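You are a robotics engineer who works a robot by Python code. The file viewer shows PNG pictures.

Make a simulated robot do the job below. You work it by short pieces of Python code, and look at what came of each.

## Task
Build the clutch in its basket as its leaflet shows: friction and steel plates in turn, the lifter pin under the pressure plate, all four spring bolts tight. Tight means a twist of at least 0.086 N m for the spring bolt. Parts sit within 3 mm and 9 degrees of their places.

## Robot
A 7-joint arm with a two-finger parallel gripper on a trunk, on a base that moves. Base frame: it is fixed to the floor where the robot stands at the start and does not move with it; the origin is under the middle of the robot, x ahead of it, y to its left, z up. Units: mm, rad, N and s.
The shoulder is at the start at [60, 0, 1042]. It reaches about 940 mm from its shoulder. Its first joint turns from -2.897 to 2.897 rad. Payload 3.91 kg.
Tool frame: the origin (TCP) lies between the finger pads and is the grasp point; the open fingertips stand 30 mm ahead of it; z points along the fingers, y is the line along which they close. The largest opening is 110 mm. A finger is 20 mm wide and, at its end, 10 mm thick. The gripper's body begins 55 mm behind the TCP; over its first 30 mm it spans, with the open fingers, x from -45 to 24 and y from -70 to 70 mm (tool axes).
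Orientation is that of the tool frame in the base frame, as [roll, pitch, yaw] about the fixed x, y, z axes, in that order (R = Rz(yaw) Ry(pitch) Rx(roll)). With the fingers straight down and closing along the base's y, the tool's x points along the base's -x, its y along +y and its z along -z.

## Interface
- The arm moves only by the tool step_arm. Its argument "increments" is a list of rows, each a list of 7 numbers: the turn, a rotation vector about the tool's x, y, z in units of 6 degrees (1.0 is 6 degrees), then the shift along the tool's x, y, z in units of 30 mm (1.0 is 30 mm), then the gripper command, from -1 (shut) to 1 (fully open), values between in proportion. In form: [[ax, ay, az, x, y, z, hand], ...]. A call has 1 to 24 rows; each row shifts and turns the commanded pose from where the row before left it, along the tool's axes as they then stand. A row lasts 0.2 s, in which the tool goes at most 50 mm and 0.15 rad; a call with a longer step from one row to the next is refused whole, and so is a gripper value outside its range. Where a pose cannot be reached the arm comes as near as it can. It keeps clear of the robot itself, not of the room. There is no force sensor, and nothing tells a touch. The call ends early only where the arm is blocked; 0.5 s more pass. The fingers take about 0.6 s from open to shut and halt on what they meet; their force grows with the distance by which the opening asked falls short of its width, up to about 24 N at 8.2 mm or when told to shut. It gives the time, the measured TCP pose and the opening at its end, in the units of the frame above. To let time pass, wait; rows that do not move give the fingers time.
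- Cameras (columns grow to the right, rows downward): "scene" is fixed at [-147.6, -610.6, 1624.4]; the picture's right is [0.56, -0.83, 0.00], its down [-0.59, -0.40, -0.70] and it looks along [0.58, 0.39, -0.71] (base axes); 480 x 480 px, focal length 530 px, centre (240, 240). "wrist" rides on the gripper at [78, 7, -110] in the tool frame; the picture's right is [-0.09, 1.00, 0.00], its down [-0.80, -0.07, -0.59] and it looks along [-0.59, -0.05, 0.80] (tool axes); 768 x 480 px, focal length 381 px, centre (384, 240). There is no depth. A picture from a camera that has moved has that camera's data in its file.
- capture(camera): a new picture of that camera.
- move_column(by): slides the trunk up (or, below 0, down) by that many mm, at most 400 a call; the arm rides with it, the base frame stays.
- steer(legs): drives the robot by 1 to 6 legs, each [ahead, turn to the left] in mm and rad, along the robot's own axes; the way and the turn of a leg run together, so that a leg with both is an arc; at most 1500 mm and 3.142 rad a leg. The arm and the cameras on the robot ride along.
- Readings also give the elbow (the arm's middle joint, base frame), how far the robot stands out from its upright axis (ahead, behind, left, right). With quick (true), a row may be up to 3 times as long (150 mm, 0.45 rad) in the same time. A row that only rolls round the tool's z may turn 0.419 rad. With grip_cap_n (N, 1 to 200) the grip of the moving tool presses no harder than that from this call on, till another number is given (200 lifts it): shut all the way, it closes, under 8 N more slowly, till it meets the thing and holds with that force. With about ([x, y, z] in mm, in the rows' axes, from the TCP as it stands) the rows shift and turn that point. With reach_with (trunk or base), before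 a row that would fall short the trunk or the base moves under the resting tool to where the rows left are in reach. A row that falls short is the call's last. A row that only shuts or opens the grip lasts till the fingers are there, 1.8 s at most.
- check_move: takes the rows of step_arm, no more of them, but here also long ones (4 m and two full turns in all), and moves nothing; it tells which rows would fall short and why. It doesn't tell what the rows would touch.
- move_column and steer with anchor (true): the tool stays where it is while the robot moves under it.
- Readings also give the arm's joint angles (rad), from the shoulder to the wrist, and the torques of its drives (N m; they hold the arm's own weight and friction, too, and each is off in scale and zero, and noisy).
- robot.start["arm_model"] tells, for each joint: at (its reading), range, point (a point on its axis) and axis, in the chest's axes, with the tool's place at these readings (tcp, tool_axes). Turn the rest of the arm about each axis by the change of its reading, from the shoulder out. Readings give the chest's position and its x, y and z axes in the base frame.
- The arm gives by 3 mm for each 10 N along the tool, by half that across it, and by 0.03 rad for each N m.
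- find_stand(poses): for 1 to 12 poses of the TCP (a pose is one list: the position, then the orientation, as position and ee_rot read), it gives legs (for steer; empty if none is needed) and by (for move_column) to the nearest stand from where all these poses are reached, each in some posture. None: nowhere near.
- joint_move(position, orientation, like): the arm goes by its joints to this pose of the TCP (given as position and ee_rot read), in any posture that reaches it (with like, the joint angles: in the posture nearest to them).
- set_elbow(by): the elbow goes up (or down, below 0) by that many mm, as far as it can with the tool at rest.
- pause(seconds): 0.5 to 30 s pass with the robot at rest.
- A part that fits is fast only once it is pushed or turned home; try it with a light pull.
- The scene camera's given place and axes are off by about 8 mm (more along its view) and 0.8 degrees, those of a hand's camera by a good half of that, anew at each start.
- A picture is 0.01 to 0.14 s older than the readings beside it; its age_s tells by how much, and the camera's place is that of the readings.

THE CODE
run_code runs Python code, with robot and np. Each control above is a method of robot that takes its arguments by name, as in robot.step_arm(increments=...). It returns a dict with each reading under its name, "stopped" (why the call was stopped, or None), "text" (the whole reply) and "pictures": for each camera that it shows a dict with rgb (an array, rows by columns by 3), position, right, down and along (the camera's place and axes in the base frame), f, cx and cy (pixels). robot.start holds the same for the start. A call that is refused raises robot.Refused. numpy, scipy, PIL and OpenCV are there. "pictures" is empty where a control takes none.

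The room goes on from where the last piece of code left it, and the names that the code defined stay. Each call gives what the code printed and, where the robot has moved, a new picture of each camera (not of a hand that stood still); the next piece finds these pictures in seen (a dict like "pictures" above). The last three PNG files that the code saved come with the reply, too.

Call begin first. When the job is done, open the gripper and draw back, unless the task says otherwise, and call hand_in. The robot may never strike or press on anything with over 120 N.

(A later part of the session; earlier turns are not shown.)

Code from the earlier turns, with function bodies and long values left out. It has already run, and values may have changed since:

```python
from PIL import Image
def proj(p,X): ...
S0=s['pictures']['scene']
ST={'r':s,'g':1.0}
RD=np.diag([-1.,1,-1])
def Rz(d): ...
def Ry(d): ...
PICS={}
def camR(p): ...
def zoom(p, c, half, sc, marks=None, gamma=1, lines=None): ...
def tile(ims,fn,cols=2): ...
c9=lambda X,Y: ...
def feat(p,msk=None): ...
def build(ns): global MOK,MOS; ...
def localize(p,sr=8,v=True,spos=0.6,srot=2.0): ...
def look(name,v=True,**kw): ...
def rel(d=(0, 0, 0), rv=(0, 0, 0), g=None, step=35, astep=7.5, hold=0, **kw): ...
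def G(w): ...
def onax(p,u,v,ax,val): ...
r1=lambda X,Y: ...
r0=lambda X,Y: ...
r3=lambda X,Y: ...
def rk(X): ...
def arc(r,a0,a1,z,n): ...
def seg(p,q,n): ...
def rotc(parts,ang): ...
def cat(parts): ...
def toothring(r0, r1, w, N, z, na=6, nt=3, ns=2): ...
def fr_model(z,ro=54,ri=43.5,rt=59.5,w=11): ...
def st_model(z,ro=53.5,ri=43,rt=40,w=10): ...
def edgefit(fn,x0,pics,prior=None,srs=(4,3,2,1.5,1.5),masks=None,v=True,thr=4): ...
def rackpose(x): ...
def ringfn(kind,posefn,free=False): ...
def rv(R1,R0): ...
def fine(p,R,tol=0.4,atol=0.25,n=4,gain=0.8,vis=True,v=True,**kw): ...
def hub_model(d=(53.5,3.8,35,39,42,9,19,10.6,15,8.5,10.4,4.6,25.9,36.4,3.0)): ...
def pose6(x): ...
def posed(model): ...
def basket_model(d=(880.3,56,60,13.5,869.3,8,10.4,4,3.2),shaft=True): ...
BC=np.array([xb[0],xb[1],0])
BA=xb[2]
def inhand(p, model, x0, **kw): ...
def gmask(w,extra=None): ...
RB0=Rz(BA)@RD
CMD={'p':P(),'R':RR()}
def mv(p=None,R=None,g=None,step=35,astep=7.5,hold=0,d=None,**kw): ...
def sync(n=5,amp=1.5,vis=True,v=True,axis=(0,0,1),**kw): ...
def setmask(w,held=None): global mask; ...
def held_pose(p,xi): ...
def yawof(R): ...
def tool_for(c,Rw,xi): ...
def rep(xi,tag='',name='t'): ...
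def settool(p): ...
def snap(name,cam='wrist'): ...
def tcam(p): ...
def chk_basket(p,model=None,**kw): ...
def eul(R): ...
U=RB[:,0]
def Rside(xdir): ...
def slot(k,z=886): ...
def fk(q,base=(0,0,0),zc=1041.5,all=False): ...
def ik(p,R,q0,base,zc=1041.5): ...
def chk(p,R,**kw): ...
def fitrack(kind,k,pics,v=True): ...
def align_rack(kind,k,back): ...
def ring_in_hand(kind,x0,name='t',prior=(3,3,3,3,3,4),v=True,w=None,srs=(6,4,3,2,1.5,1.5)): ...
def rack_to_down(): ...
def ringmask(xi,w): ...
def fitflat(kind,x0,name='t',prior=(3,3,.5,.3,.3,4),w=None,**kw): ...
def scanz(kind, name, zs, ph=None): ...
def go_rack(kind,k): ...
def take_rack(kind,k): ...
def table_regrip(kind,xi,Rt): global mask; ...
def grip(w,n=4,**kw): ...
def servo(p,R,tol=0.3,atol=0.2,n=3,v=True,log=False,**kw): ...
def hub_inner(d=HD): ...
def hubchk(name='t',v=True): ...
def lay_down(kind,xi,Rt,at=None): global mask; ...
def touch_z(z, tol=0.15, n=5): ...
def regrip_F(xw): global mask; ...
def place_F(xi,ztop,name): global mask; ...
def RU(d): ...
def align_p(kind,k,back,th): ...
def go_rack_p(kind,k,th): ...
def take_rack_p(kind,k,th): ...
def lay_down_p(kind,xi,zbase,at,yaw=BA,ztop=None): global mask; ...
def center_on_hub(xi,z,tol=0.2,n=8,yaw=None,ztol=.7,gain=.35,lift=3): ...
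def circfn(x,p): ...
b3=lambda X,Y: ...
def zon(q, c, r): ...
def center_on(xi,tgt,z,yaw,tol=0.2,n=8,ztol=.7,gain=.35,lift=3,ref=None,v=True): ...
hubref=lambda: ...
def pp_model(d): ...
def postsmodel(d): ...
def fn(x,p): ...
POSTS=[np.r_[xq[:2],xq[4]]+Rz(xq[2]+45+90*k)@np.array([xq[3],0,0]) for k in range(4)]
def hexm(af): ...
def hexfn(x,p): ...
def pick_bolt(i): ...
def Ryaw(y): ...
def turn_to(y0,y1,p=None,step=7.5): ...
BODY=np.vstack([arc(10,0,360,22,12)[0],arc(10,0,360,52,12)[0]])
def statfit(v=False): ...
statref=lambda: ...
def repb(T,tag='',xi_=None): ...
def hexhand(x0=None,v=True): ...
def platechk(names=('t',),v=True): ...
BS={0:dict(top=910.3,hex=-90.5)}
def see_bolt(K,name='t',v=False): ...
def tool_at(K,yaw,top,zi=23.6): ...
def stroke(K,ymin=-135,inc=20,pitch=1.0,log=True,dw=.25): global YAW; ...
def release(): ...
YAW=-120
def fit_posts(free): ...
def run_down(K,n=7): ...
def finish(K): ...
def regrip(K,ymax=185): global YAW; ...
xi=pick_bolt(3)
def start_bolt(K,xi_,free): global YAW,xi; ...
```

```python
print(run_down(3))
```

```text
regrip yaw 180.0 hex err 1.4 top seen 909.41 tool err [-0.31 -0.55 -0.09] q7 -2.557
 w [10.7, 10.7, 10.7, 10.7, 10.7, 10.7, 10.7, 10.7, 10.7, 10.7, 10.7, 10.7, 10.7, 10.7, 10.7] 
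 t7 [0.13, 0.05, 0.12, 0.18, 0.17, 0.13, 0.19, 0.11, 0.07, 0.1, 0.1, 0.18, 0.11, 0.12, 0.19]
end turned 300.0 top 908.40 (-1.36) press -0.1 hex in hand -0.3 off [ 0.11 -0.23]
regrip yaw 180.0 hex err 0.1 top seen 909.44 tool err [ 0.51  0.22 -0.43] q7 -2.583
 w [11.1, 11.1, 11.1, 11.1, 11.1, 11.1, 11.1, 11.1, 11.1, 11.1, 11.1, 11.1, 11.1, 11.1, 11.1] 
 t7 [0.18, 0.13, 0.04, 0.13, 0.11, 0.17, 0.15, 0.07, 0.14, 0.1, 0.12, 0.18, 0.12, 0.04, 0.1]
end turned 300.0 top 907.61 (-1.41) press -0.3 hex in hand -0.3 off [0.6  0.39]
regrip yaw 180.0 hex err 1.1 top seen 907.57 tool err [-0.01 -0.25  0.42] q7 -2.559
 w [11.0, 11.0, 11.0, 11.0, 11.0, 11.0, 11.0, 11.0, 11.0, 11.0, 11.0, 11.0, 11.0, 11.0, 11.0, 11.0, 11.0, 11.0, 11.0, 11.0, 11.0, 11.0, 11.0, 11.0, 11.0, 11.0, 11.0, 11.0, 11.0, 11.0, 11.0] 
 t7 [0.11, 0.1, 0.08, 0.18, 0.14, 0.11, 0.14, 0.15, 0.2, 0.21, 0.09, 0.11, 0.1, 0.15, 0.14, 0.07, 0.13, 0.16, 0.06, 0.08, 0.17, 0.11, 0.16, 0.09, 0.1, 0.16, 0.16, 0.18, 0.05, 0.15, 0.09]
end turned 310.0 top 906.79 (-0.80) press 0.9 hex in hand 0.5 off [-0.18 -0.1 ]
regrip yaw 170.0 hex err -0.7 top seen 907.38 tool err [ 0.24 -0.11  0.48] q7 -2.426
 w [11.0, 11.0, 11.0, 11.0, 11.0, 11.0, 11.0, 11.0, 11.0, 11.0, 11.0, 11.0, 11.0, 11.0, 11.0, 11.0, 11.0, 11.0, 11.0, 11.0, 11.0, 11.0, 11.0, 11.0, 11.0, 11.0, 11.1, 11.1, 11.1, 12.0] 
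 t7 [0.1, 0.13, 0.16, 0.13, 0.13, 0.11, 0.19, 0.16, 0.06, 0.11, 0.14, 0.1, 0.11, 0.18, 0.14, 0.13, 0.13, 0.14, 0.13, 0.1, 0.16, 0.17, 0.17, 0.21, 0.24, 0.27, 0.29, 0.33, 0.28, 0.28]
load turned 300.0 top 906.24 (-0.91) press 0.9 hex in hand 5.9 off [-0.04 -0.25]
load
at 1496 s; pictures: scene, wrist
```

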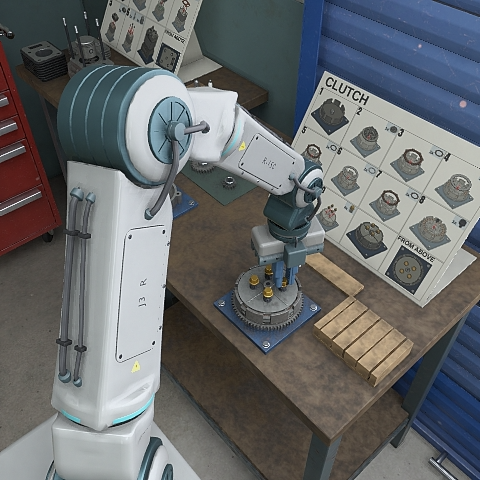

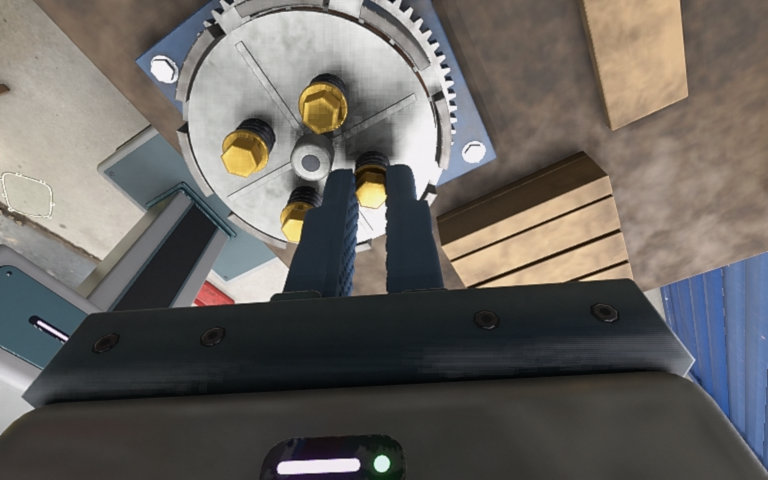

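```python
finish(3)
def survey(tag):
    ns=[]
    for j,(y,dx) in enumerate([(BA+60,0),(BA,10),(BA-60,0)]):
        y0=yawof(CMD['R']@RD);turn_to(y0,y,np.array([BC[0],BC[1],958])-Rz(y)[:,0]*dx,step=10);mv(hold=3);look(tag+str(j),v=False);ns.append(tag+str(j))
    out=[]
    for K in range(4):
        best=None
        for h in (0,20,40):
            x=edgefit(hexfn,[POSTS[K][0],POSTS[K][1],906.6,BS[K]['hex']%60+h-20,12],[PICS[n] for n in ns],prior=np.array([1,1,1,15,.01]),srs=(2.5,2,1.5,1.2),v=False)
            best=(best or [])+[x]
        a=np.array(best);x=a[1];print(K,x[:3],'hex',a[:,3]%60);out.append(x)
    platechk(ns);return out
setmask(19);grip(70);setmask(70)
SV=survey('u')
tile([zoom(PICS[n],proj(PICS[n],[BC[0],BC[1],900]),(80,75),6,marks=np.vstack([hexfn(x,0)[0] for x in SV])) for n in('u0','u1')],'a.png',2)
```

```text
fit [ 387.05 -340.47  906.55  -86.16   12.  ] sd [0.11 0.1  0.25 1.35 0.01] n 35 med 0.16
0 [ 397.57 -305.31  908.07] hex [58.39  1.83  6.54]
1 [ 362.4  -295.09  907.98] hex [24.6  24.55 24.16]
2 [ 352.44 -330.14  907.55] hex [35.   34.73 35.1 ]
3 [ 387.5  -340.28  907.73] hex [32.47 33.54 35.34]
fit [ 374.46 -317.08  872.18   -0.18    0.27  -13.76] sd [0.02 0.02 0.05 0.08 0.08 0.1 ] n 341 med 0.21
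at 1512 s; pictures: scene, wrist, a.png
```

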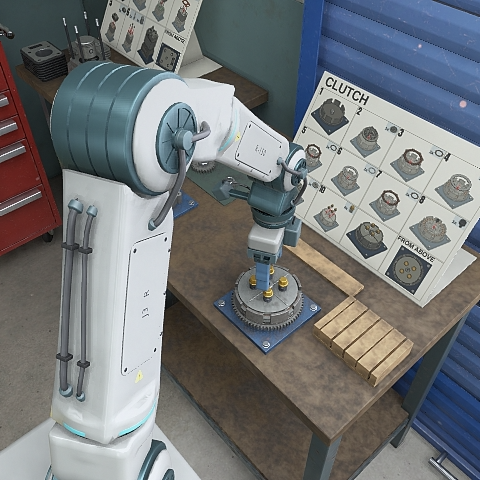

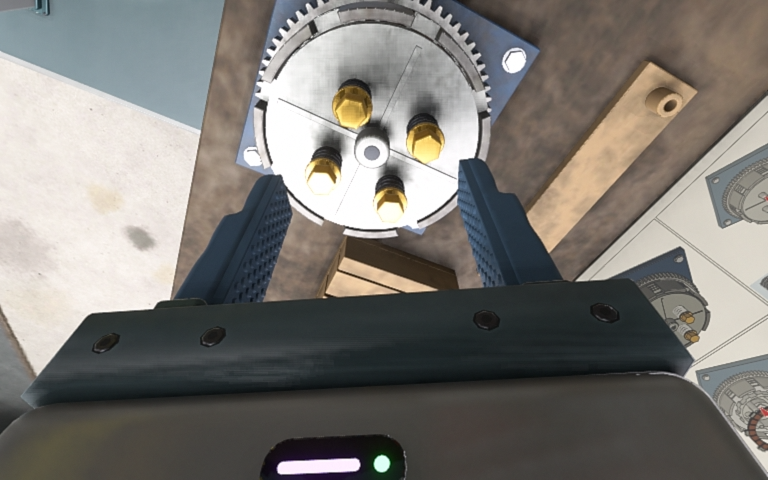

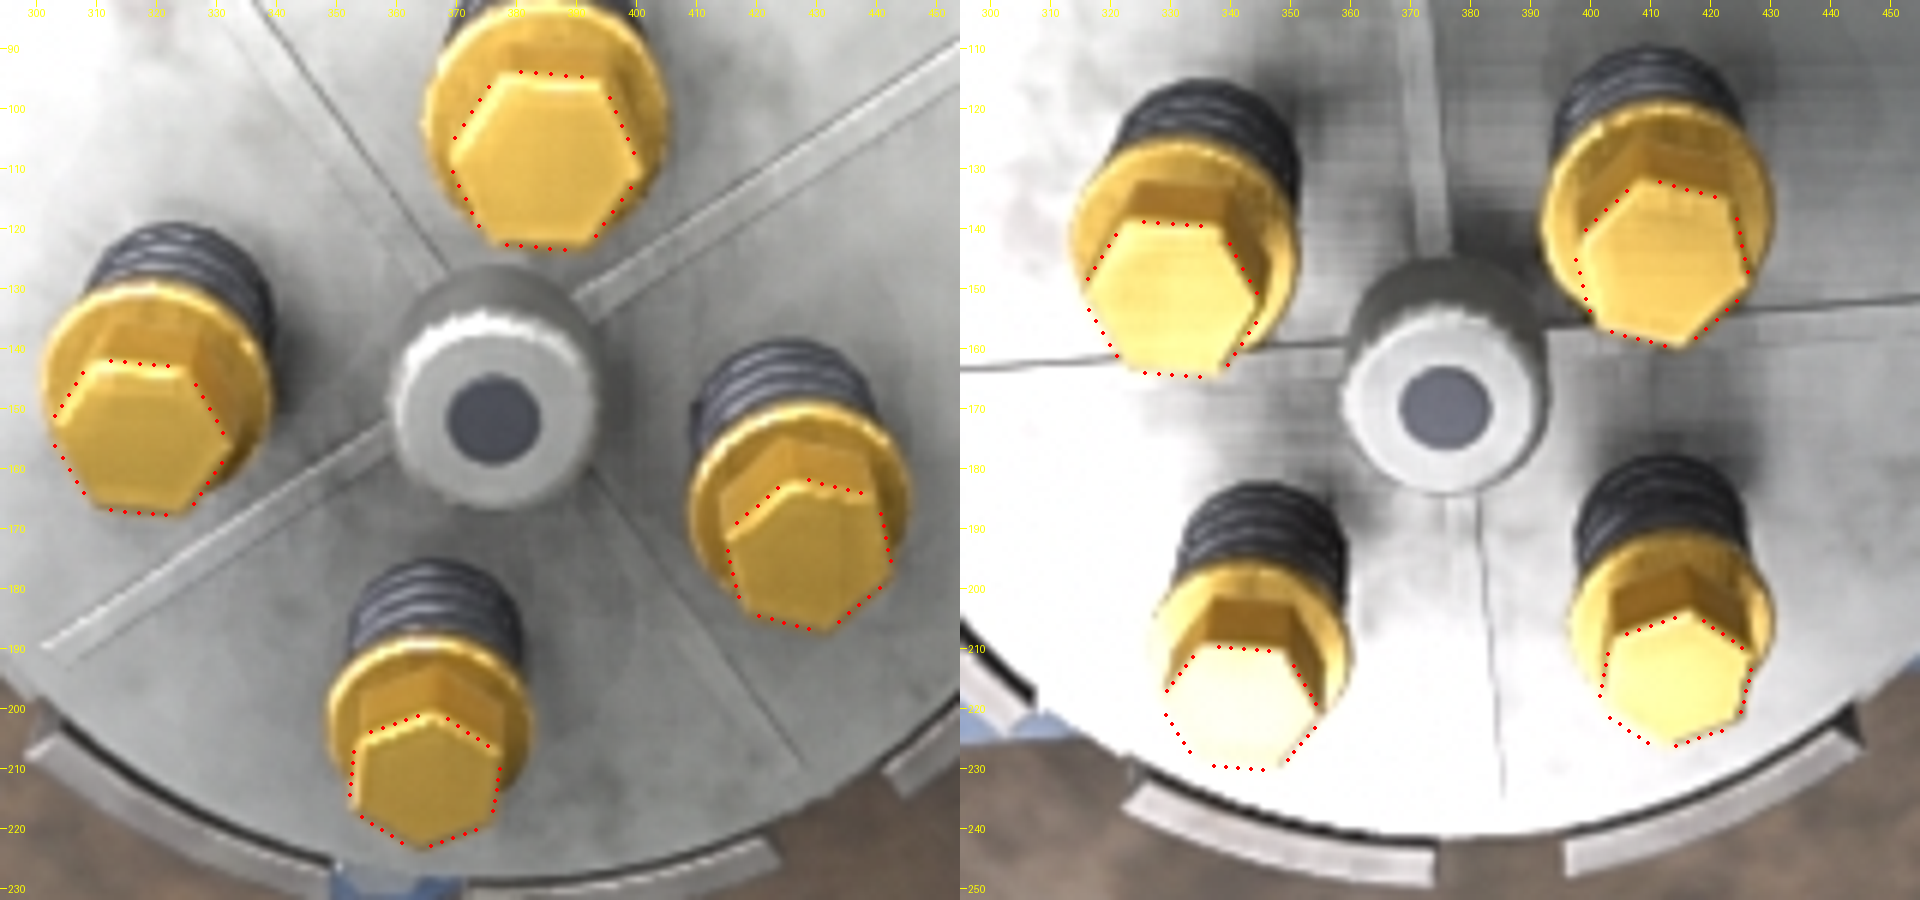

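```python
for K,h in zip(range(4),(3,24.5,35,33.5)): BS[K]['hex']=h;BS[K]['top']=907.3
YAW=yawof(CMD['R']@RD)
def check(K):
    global YAW
    grip(19,3);setmask(19)
    y=BS[K]['hex']-30;y+=60*np.floor((45-y)/60)
    turn_to(YAW,y,np.r_[POSTS[K][:2],950],step=10);YAW=y
    mv(tool_at(K,y,907.3,25),step=6)
    regrip(K,45);x0=BS[K]['hex'];w0=BS[K]['w'];L=[]
    base=np.mean([robot.pause(seconds=.5)['joint torques'][6] for i in range(6)])
    for i in range(14):
        YAW-=2;r=mv(R=Ryaw(YAW));L.append((r['grip_width'],round(r['joint torques'][6]-.125,2)))
        if r['grip_width']>w0+.35: break
    print(K,'base %.2f'%base,'w0',w0,L)
    release();mv(hold=2);look('t',v=False);x=see_bolt(K);print('  hex moved %.1f'%(x[3]-x0));BS[K]['hex']=x[3]
    mv(d=(0,0,20),step=8)
for K in (0,2,1,3): check(K)
```

```text
Traceback (most recent call last):
  File "code99", line 8, in check
    turn_to(YAW,y,np.r_[POSTS[K][:2],950],step=10);YAW=y
    ~~~~~~~^^^^^^^^^^^^^^^^^^^^^^^^^^^^^^^^^^^^^^^
  File "code82", line 5, in turn_to
    for k in range(1,n+1): mv(p0+(p-p0)*k/n,Ryaw(y0+(y1-y0)*k/n),astep=step)
                           ~~^^^^^^^^^^^^^^^^^^^^^^^^^^^^^^^^^^^^^^^^^^^^^^^
  File "code22", line 9, in mv
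    r=run(rows,**kw)
  File "code4", line 9, in run
    r=robot.step_arm(increments=rows[i:i+24],**kw);ST['r']=r
Refused: row 1 steps farther than a row can; nothing moved
at 1513 s; pictures: scene, wrist
```

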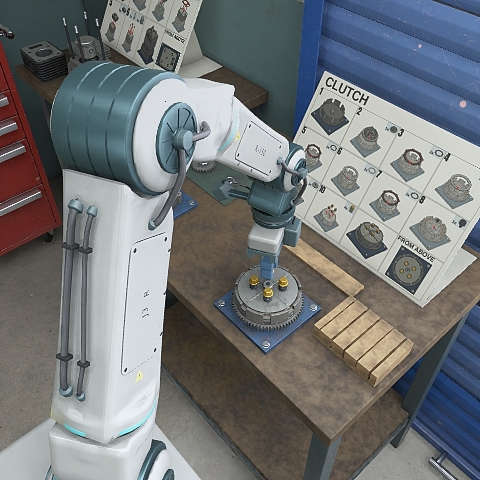

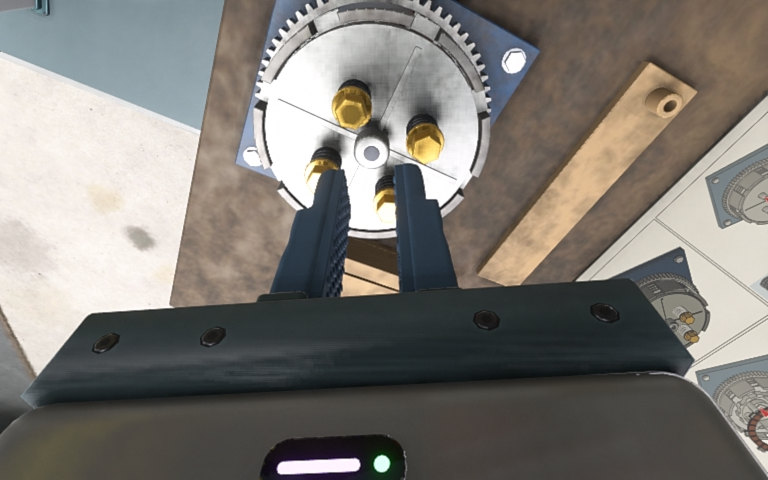

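```python
def turn_to(y0,y1,p=None,step=7.5):
    n=max(1,int(np.ceil(abs(y1-y0)/90)));p0=CMD['p'].copy();p=p0 if p is None else np.array(p,float)
    for k in range(1,n+1): mv(p0+(p-p0)*k/n,Ryaw(y0+(y1-y0)*k/n),astep=7.5)
for K in (0,2,1,3): check(K)
```

```text
regrip yaw 33.0 hex err -0.4 top seen 908.43 tool err [ 0.41 -0.61  0.22] q7 -0.33
0 base 0.14 w0 11.2 [(11.2, 0.11), (11.3, 0.12), (11.3, 0.18), (11.3, 0.26), (11.3, 0.23), (11.3, 0.22), (11.1, 0.21), (11.5, 0.23), (11.6, 0.14)]
  hex moved -2.1
regrip yaw 5.0 hex err 0.9 top seen 907.41 tool err [ 0.53 -0.4   0.72] q7 0.052
2 base 0.13 w0 10.9 [(10.9, 0.11), (11.0, 0.17), (11.2, 0.22), (11.2, 0.28), (11.2, 0.22), (11.2, 0.23), (11.3, 0.11)]
  hex moved -5.2
regrip yaw -5.5 hex err 2.3 top seen 907.98 tool err [-0.57  0.08  0.77] q7 0.291
1 base 0.14 w0 10.9 [(11.0, 0.08), (11.3, 0.22)]
  hex moved 0.5
regrip yaw 3.5 hex err -0.8 top seen 907.50 tool err [-0.53 -0.05 -0.3 ] q7 0.045
3 base 0.13 w0 11.0 [(11.0, 0.02), (11.1, 0.07), (11.1, 0.23), (11.1, 0.22), (11.1, 0.2), (11.1, 0.22), (11.2, 0.22), (11.5, 0.22)]
  hex moved -5.3
at 1586 s; pictures: scene, wrist
```

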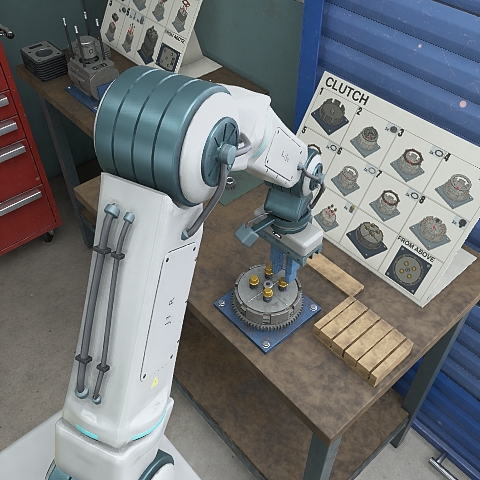

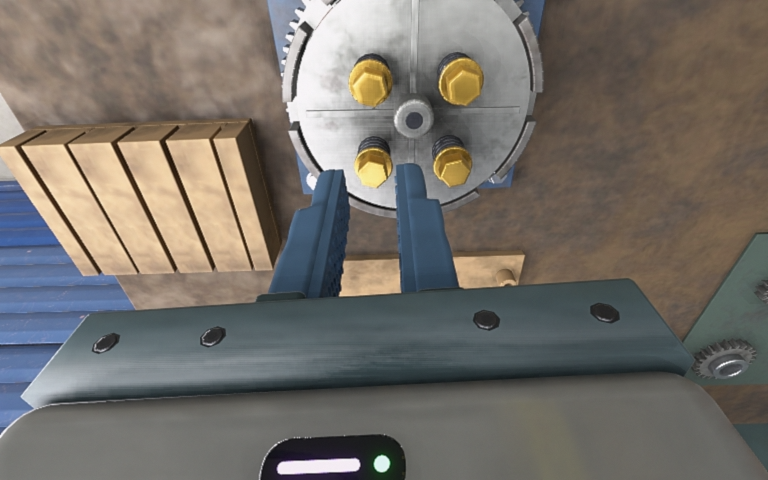

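```python
mv(d=(0,0,15));grip(110);setmask(110)
SV=survey('w')
mv(np.array([BC[0],BC[1],975])-U*40,RB0)
mv(np.array([BC[0],BC[1],935])-U*110,Rz(BA)@Ry(-35)@RD,hold=3);p=look('fin')
tile([zoom(p,proj(p,[BC[0]-U[0]*15,BC[1]-U[1]*15,878]),(120,80),6).rotate(180)],'a.png',1)
mv(np.array([BC[0],BC[1],1040])-U*130,RB0)
mv([170,-560,1130],RB0,hold=2);print(ST['r']['text'])
S1=robot.capture(camera='scene')['pictures']['scene']
tile([Image.fromarray(q['rgb']).resize((800,800),Image.LANCZOS) for q in(S0,S1)],'b.png',2)
```

```text
0 [ 397.22 -305.74  907.9 ] hex [52.53 56.98 11.56]
1 [ 362.36 -295.21  907.86] hex [23.38 23.79 24.34]
2 [ 352.23 -330.16  907.37] hex [26.61 30.52 29.5 ]
3 [ 387.29 -340.65  907.34] hex [26.85 28.54 27.75]
fit [ 374.37 -317.21  872.04   -0.08    0.1   -13.74] sd [0.02 0.02 0.05 0.08 0.07 0.1 ] n 372 med 0.22
loc n 279 dTCP [-1.78 -0.09  1.39] drot(mrad) [ 0.19 -0.85 -0.7 ] med 0.12
time_s: 1605.0
position: [196.3, -564.8, 1139.0]
ee_rot: [-3.141, -0.086, 2.872]
grip_width: 109.8
joint angles: [-0.534, -0.164, -0.77, 2.028, -0.136, 1.321, -0.176]
joint torques: [-0.61, -3.56, 1.88, -7.69, -0.02, 0.13, 0.12]
elbow: [-94.7, -418.3, 1421.3]
joints allow a turn about the tool's z of: [3.142, -3.84]
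trunk travel left (down, up): [-487.0, 123.0]
robot x, y, heading: [-126.5, -369.5, -0.266]
stands out: [428.0, 257.0, 258.0, 258.0]
chest position: [-123.5, -366.7, 1042.9]
chest axes: [[0.966, -0.2587, -0.0001], [0.2587, 0.966, 0.0], [0.0001, -0.0001, 1.0]]
at 1605 s; pictures: scene, wrist, a.png, b.png
```

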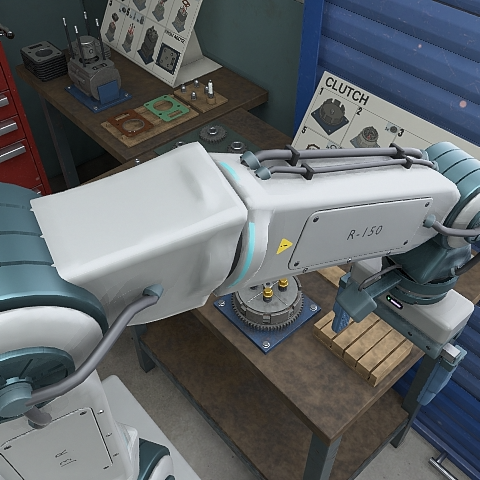

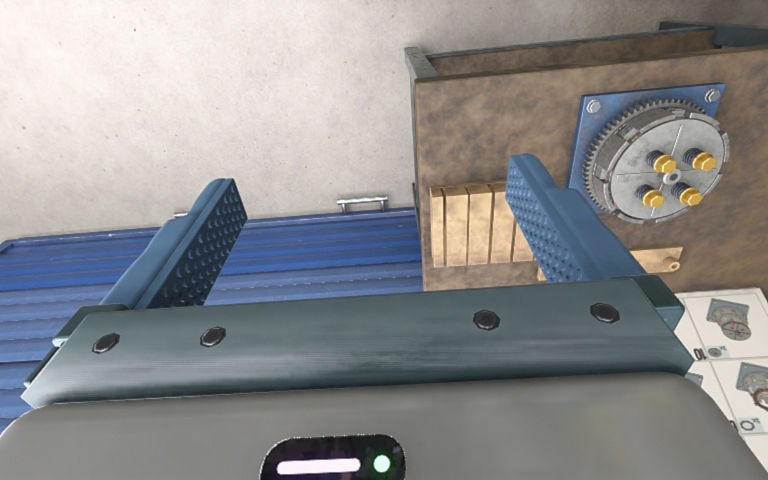

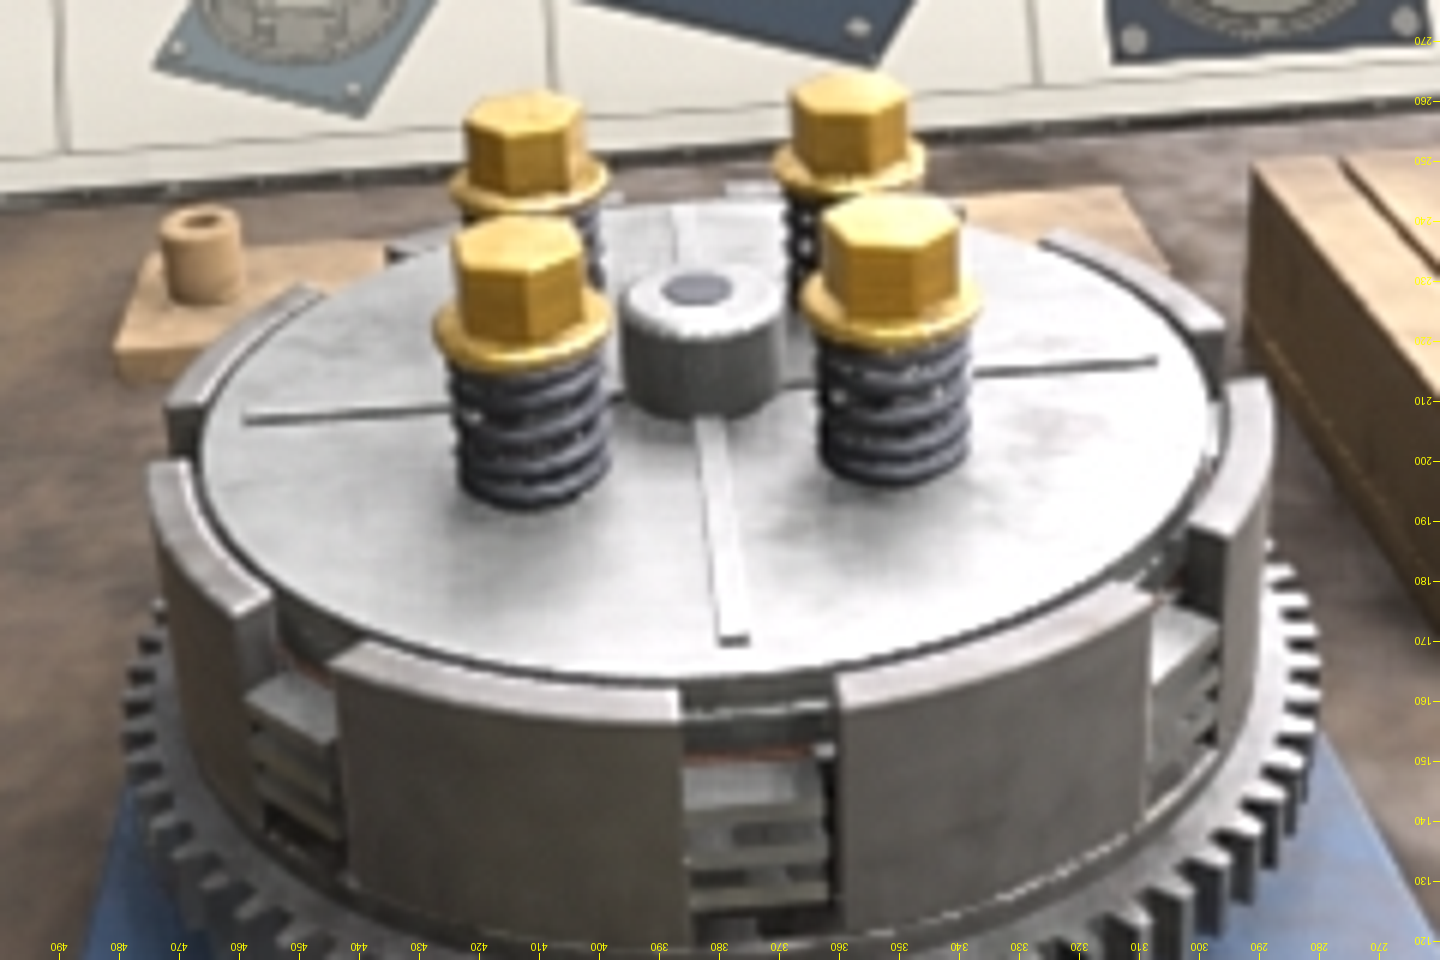

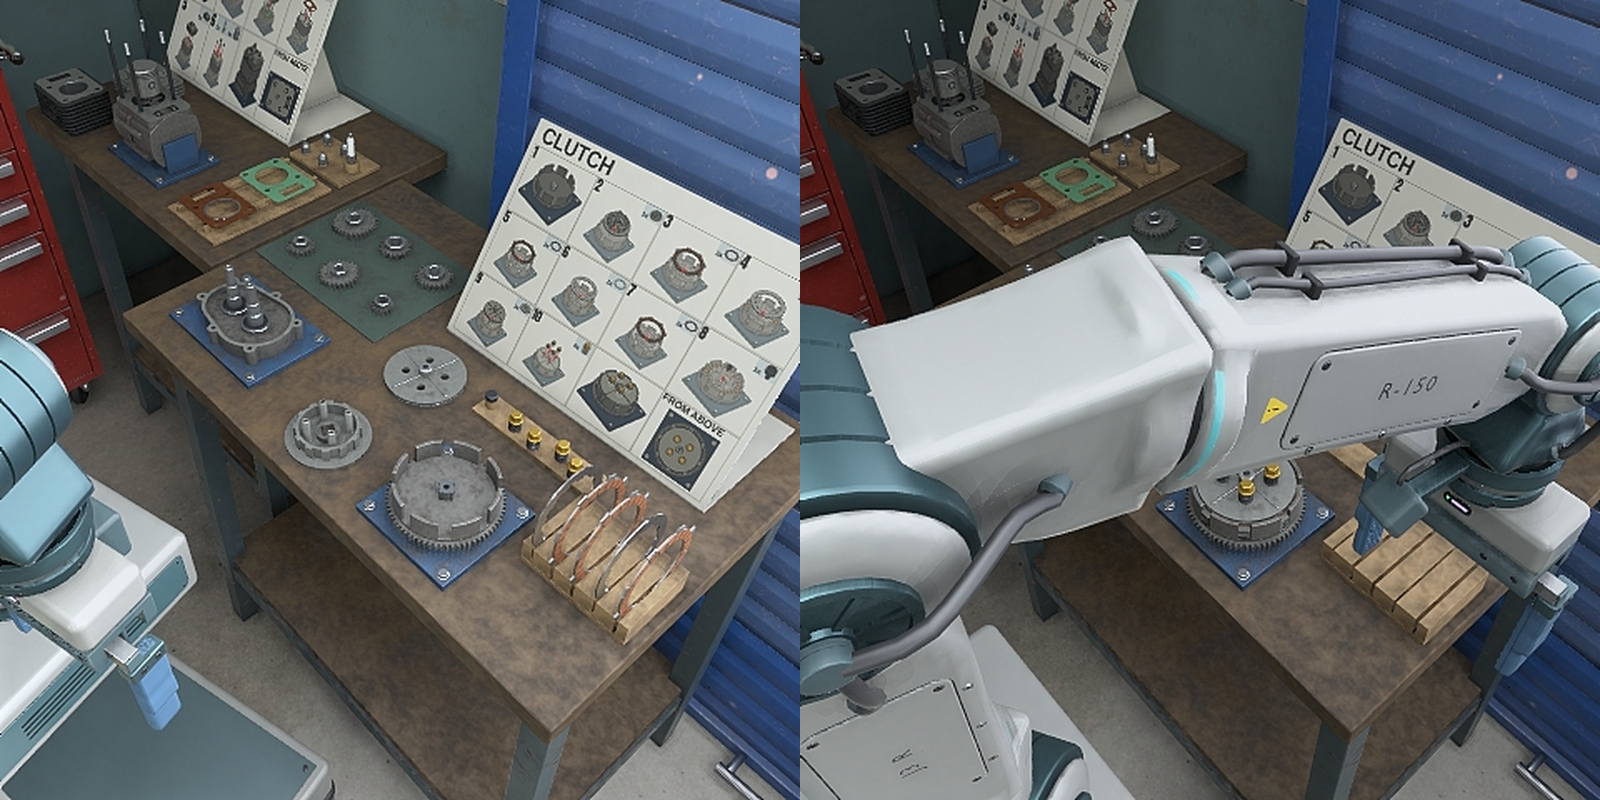

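Request:
hand_in()

```text
Handed in.
```

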